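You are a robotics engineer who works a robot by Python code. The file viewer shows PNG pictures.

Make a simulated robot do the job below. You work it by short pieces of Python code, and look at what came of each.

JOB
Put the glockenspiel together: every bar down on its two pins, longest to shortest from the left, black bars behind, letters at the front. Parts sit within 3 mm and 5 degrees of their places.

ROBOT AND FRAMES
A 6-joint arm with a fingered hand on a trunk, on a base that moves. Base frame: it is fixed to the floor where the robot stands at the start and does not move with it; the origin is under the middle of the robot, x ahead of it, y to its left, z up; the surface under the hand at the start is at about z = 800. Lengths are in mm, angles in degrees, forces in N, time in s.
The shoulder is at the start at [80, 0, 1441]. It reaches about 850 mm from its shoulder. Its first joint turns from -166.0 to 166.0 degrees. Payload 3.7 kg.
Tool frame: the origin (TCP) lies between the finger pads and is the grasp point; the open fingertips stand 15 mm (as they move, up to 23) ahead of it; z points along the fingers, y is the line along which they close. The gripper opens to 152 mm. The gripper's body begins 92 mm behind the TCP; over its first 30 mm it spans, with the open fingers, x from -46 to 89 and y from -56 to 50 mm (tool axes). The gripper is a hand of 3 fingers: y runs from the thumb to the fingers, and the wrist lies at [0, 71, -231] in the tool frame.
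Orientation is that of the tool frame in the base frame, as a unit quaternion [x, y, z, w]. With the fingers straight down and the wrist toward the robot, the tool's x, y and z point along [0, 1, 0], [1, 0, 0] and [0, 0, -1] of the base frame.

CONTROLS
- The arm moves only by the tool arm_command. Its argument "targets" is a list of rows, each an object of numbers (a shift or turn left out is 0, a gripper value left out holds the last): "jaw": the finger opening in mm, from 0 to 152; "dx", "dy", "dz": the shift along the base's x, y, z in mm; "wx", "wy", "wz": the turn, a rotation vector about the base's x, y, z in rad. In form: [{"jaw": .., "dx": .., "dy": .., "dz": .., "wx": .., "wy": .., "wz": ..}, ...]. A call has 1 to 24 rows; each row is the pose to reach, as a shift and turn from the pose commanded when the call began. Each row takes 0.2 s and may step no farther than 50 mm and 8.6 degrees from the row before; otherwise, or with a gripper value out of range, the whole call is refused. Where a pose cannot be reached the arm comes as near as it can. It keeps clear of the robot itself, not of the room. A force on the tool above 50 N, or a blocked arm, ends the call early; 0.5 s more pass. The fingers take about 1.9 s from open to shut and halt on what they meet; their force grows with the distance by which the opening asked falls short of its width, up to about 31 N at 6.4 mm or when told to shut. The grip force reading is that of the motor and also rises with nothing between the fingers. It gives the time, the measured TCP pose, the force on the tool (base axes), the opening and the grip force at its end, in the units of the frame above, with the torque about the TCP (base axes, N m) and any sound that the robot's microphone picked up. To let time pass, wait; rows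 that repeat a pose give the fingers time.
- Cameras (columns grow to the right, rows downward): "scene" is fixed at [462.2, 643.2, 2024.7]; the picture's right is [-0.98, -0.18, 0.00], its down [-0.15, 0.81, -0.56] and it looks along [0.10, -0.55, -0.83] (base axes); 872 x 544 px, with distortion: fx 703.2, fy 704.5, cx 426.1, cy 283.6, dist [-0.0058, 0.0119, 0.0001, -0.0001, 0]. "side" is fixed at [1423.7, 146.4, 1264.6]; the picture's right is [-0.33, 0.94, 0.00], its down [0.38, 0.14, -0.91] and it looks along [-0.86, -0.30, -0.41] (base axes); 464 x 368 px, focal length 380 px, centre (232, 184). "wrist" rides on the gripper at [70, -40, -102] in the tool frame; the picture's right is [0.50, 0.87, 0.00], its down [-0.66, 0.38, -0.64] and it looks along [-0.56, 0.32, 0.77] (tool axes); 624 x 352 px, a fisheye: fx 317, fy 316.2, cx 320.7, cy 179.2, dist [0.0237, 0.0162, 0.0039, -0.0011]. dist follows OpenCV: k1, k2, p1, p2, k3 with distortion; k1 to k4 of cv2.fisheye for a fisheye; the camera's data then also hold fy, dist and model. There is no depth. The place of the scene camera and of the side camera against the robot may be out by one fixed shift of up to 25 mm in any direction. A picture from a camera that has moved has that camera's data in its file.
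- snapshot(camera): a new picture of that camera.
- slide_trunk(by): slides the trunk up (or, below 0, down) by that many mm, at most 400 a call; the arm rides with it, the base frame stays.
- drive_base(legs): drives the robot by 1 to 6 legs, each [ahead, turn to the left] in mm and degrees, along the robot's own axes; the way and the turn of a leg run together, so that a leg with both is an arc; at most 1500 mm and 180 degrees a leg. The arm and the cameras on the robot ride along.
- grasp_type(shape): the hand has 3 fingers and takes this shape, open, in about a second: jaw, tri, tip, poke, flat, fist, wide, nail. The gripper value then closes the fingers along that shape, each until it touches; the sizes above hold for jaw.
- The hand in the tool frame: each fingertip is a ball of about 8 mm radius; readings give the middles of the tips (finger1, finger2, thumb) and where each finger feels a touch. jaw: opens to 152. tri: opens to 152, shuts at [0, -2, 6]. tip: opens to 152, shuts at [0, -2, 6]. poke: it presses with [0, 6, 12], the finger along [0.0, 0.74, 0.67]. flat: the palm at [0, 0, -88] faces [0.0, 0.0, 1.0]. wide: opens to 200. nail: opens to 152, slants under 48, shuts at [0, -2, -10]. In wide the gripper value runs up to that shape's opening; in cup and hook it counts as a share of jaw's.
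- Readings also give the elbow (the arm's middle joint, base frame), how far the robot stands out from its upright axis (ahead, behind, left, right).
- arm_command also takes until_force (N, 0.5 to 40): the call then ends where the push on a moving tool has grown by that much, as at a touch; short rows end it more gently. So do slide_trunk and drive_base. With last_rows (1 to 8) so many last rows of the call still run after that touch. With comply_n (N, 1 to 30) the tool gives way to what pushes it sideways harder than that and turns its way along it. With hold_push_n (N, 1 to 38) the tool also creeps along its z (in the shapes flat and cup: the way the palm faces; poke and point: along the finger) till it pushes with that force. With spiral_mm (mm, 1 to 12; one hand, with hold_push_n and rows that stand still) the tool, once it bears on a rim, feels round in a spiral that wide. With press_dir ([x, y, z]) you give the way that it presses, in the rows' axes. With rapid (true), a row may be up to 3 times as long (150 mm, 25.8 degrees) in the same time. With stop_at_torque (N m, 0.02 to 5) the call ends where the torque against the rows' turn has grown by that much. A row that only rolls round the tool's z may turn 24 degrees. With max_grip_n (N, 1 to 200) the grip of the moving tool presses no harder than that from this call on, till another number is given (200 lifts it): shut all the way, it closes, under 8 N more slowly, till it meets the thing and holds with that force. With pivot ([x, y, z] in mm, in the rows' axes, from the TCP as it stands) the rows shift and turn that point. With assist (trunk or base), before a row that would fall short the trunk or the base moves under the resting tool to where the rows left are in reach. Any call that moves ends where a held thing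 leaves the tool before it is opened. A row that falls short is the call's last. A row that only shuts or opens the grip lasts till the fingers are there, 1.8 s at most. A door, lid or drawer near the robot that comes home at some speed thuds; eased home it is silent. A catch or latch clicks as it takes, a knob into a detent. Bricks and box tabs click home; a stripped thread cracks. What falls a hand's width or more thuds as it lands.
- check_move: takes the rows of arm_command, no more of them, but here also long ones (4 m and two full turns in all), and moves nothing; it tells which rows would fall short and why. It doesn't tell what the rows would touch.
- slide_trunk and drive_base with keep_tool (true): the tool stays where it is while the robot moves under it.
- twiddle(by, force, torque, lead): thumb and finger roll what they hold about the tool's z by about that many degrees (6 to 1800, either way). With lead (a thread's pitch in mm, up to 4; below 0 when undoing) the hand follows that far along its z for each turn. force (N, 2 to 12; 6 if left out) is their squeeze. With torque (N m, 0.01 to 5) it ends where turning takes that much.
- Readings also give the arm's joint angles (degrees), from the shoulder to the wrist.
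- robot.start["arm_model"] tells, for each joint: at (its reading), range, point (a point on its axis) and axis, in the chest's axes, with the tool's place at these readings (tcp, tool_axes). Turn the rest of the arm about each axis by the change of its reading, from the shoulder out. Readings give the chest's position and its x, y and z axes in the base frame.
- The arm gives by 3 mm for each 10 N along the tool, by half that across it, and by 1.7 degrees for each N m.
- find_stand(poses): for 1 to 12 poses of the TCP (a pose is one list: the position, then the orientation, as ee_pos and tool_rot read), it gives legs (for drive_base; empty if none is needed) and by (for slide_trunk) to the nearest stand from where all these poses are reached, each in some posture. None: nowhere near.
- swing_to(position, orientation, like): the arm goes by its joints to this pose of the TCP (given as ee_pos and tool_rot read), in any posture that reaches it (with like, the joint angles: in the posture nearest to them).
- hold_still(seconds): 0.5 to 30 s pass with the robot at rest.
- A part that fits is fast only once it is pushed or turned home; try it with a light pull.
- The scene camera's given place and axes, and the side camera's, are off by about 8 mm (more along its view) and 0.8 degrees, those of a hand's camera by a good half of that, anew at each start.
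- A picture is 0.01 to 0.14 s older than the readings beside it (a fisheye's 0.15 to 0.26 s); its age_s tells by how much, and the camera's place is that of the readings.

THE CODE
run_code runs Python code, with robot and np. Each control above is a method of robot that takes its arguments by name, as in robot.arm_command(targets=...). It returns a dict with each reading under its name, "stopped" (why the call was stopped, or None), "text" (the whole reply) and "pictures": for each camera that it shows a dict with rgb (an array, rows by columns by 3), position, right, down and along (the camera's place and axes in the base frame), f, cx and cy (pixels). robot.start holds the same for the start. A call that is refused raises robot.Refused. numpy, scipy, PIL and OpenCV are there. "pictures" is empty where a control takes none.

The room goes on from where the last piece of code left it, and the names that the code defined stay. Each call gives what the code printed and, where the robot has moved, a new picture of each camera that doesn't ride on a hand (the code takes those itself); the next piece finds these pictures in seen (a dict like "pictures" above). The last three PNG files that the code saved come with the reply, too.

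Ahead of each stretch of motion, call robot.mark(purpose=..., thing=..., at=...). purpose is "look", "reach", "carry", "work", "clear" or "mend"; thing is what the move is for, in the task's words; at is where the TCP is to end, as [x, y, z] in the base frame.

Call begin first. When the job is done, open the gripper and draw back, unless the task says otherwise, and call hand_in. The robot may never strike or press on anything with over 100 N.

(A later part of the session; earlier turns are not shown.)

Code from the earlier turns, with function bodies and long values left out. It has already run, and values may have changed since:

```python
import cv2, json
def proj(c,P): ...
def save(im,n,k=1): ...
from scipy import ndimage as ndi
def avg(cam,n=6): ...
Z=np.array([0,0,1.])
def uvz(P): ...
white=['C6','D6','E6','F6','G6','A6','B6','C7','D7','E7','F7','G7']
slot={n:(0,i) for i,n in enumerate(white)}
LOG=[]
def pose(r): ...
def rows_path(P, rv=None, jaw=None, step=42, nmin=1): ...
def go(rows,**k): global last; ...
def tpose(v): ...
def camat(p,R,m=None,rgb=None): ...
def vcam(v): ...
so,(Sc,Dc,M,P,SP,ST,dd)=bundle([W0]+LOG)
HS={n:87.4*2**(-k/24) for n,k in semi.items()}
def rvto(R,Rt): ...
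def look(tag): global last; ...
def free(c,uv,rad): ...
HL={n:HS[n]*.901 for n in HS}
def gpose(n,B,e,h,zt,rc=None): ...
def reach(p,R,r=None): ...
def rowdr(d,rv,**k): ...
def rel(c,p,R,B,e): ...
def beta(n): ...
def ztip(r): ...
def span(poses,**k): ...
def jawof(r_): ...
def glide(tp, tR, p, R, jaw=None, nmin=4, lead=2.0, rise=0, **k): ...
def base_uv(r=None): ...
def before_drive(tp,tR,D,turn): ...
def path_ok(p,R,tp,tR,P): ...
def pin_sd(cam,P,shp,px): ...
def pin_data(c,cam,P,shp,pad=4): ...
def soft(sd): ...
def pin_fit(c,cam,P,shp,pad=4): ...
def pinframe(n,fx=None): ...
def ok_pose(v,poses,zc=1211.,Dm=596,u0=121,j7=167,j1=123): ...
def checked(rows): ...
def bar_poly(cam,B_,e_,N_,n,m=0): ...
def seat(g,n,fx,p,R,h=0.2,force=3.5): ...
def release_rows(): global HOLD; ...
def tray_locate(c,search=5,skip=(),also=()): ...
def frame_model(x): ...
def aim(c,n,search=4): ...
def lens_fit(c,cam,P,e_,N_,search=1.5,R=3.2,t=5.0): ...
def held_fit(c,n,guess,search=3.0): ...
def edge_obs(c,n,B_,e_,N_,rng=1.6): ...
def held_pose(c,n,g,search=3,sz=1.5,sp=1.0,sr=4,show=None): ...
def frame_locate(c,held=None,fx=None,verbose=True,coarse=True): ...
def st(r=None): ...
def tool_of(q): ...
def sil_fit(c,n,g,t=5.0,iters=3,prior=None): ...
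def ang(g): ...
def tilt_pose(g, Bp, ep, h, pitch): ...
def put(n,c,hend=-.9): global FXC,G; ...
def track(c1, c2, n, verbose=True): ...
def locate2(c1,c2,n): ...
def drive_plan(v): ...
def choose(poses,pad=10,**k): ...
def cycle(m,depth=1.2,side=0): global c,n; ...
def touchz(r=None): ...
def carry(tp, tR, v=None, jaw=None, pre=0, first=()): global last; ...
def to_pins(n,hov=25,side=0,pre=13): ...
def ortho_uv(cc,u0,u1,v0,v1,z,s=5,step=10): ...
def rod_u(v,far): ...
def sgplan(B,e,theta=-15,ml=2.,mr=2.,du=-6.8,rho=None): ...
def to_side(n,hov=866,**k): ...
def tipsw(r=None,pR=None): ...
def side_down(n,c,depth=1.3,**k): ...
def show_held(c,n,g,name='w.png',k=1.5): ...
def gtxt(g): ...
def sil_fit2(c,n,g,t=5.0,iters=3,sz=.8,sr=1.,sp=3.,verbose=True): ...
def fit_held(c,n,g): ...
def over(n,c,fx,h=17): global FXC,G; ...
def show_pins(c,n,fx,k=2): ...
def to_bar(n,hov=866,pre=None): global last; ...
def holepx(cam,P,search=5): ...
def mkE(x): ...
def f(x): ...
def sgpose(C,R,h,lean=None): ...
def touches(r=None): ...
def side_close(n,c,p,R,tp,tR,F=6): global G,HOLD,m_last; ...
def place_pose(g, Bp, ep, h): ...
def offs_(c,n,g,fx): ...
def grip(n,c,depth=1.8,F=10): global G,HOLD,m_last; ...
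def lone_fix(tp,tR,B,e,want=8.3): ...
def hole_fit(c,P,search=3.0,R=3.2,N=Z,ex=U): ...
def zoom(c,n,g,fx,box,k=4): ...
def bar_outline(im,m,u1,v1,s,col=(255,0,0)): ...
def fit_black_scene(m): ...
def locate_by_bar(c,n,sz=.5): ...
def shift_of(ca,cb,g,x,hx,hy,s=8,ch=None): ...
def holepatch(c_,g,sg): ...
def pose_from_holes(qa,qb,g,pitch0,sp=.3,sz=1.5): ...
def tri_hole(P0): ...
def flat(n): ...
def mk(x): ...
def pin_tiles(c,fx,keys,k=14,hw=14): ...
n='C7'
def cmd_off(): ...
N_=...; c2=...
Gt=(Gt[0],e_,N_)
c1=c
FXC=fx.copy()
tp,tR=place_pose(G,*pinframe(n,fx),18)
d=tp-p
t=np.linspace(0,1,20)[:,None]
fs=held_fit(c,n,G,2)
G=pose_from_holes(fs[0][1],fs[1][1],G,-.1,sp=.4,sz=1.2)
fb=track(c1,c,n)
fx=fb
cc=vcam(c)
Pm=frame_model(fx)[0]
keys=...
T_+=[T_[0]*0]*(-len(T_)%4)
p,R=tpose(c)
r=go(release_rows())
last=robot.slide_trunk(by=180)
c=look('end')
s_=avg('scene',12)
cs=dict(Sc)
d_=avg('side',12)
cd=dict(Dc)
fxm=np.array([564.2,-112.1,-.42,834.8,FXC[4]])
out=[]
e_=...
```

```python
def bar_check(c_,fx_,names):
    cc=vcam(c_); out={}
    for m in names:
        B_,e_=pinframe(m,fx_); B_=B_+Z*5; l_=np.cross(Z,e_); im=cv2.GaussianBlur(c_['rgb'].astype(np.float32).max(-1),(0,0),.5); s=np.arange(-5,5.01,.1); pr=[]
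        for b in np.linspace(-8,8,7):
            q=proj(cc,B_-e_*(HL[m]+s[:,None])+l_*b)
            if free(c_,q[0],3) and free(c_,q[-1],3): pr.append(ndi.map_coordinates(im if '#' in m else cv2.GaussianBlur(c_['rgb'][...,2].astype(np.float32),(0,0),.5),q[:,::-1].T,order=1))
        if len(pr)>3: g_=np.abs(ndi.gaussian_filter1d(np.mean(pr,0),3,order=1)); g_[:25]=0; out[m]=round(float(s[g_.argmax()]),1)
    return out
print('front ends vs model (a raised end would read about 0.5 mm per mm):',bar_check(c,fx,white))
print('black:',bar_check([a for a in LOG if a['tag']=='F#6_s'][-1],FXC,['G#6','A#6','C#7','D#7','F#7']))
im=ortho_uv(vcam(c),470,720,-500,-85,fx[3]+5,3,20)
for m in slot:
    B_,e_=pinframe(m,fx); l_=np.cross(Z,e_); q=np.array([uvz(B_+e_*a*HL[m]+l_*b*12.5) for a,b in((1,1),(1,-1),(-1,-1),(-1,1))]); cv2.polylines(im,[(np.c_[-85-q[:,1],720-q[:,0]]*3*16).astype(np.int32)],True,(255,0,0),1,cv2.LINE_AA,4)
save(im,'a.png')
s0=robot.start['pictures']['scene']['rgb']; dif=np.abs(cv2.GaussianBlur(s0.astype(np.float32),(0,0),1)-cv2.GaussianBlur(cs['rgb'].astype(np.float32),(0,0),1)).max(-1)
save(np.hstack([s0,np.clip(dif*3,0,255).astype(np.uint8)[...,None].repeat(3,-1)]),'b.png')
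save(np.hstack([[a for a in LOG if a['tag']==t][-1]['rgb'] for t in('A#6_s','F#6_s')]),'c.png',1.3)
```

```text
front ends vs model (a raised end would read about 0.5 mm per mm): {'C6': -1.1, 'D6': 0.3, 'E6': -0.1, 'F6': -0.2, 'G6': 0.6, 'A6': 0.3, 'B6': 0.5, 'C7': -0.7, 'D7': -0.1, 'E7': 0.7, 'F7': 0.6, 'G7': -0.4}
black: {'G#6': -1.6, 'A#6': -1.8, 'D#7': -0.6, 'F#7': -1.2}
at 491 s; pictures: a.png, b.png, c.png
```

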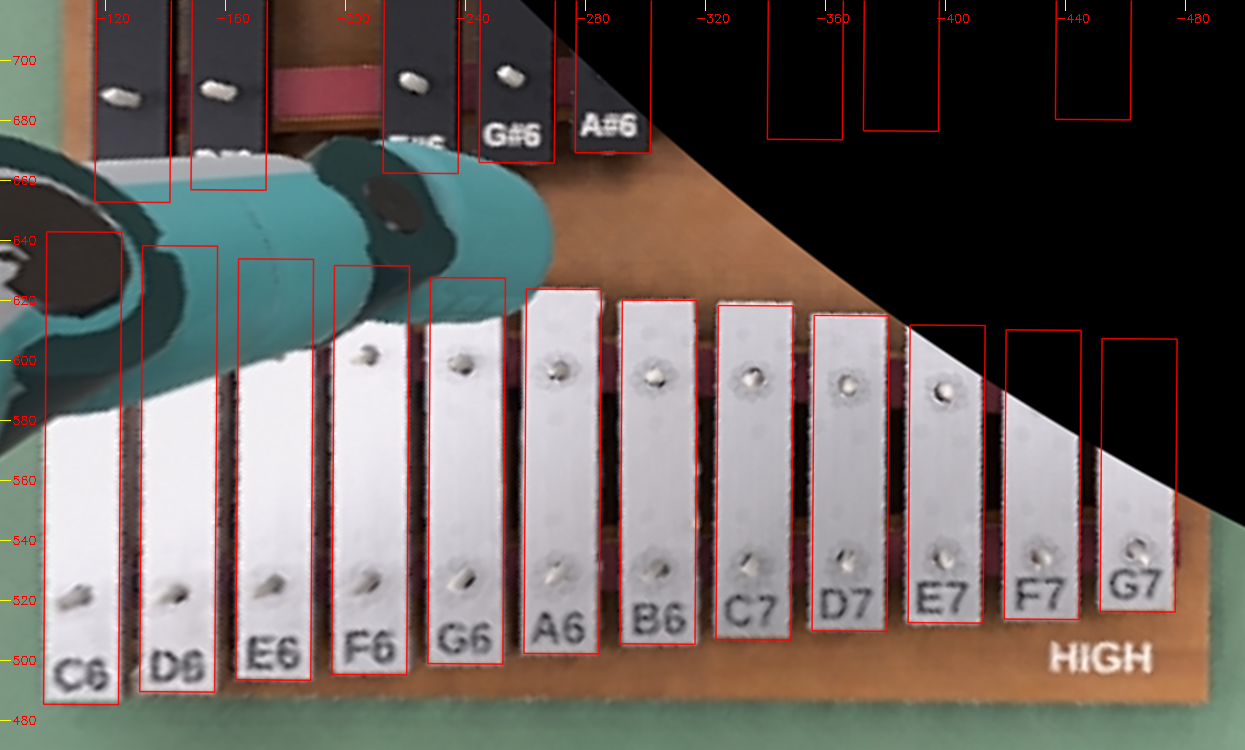

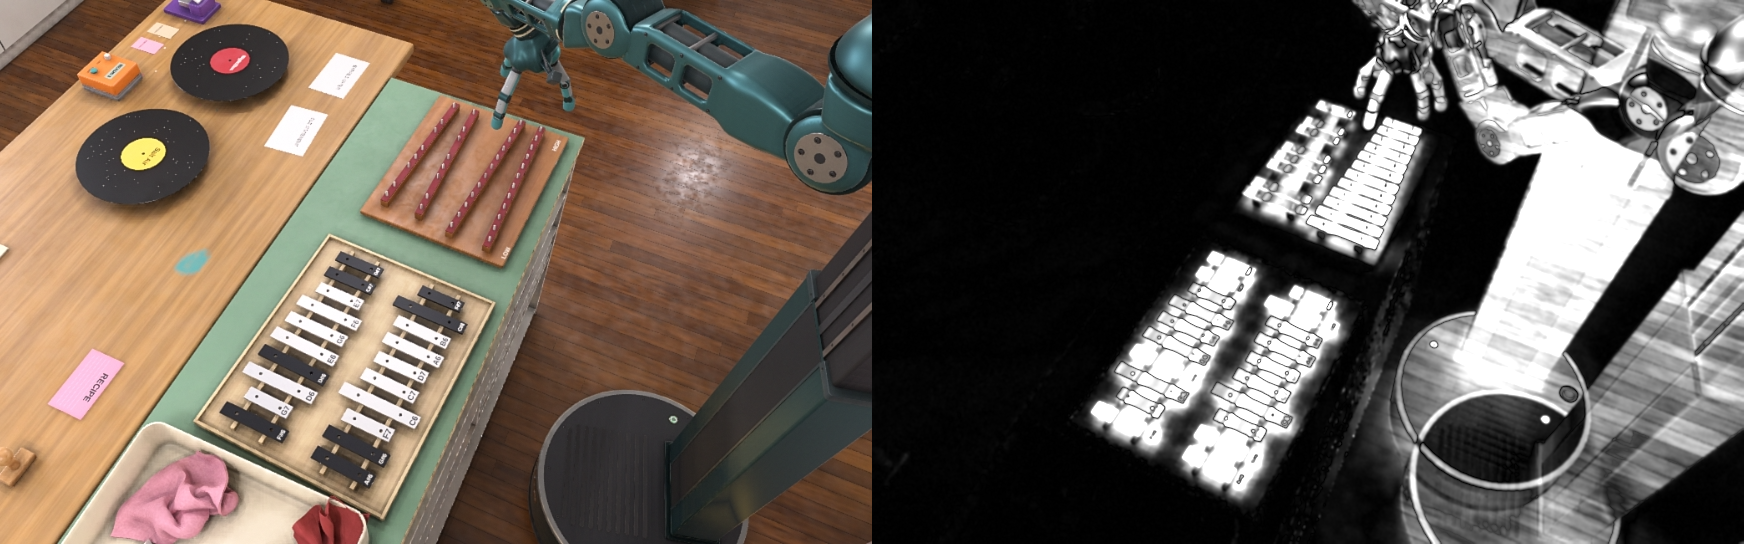

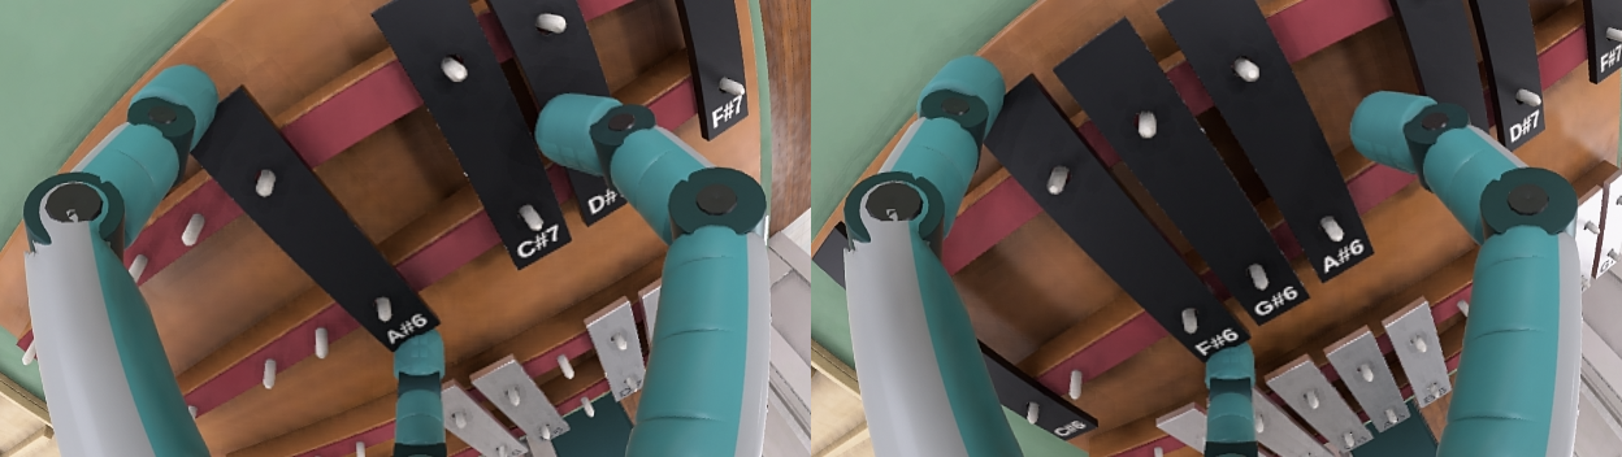

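Request:
hand_in()

```text
Handed in.
```

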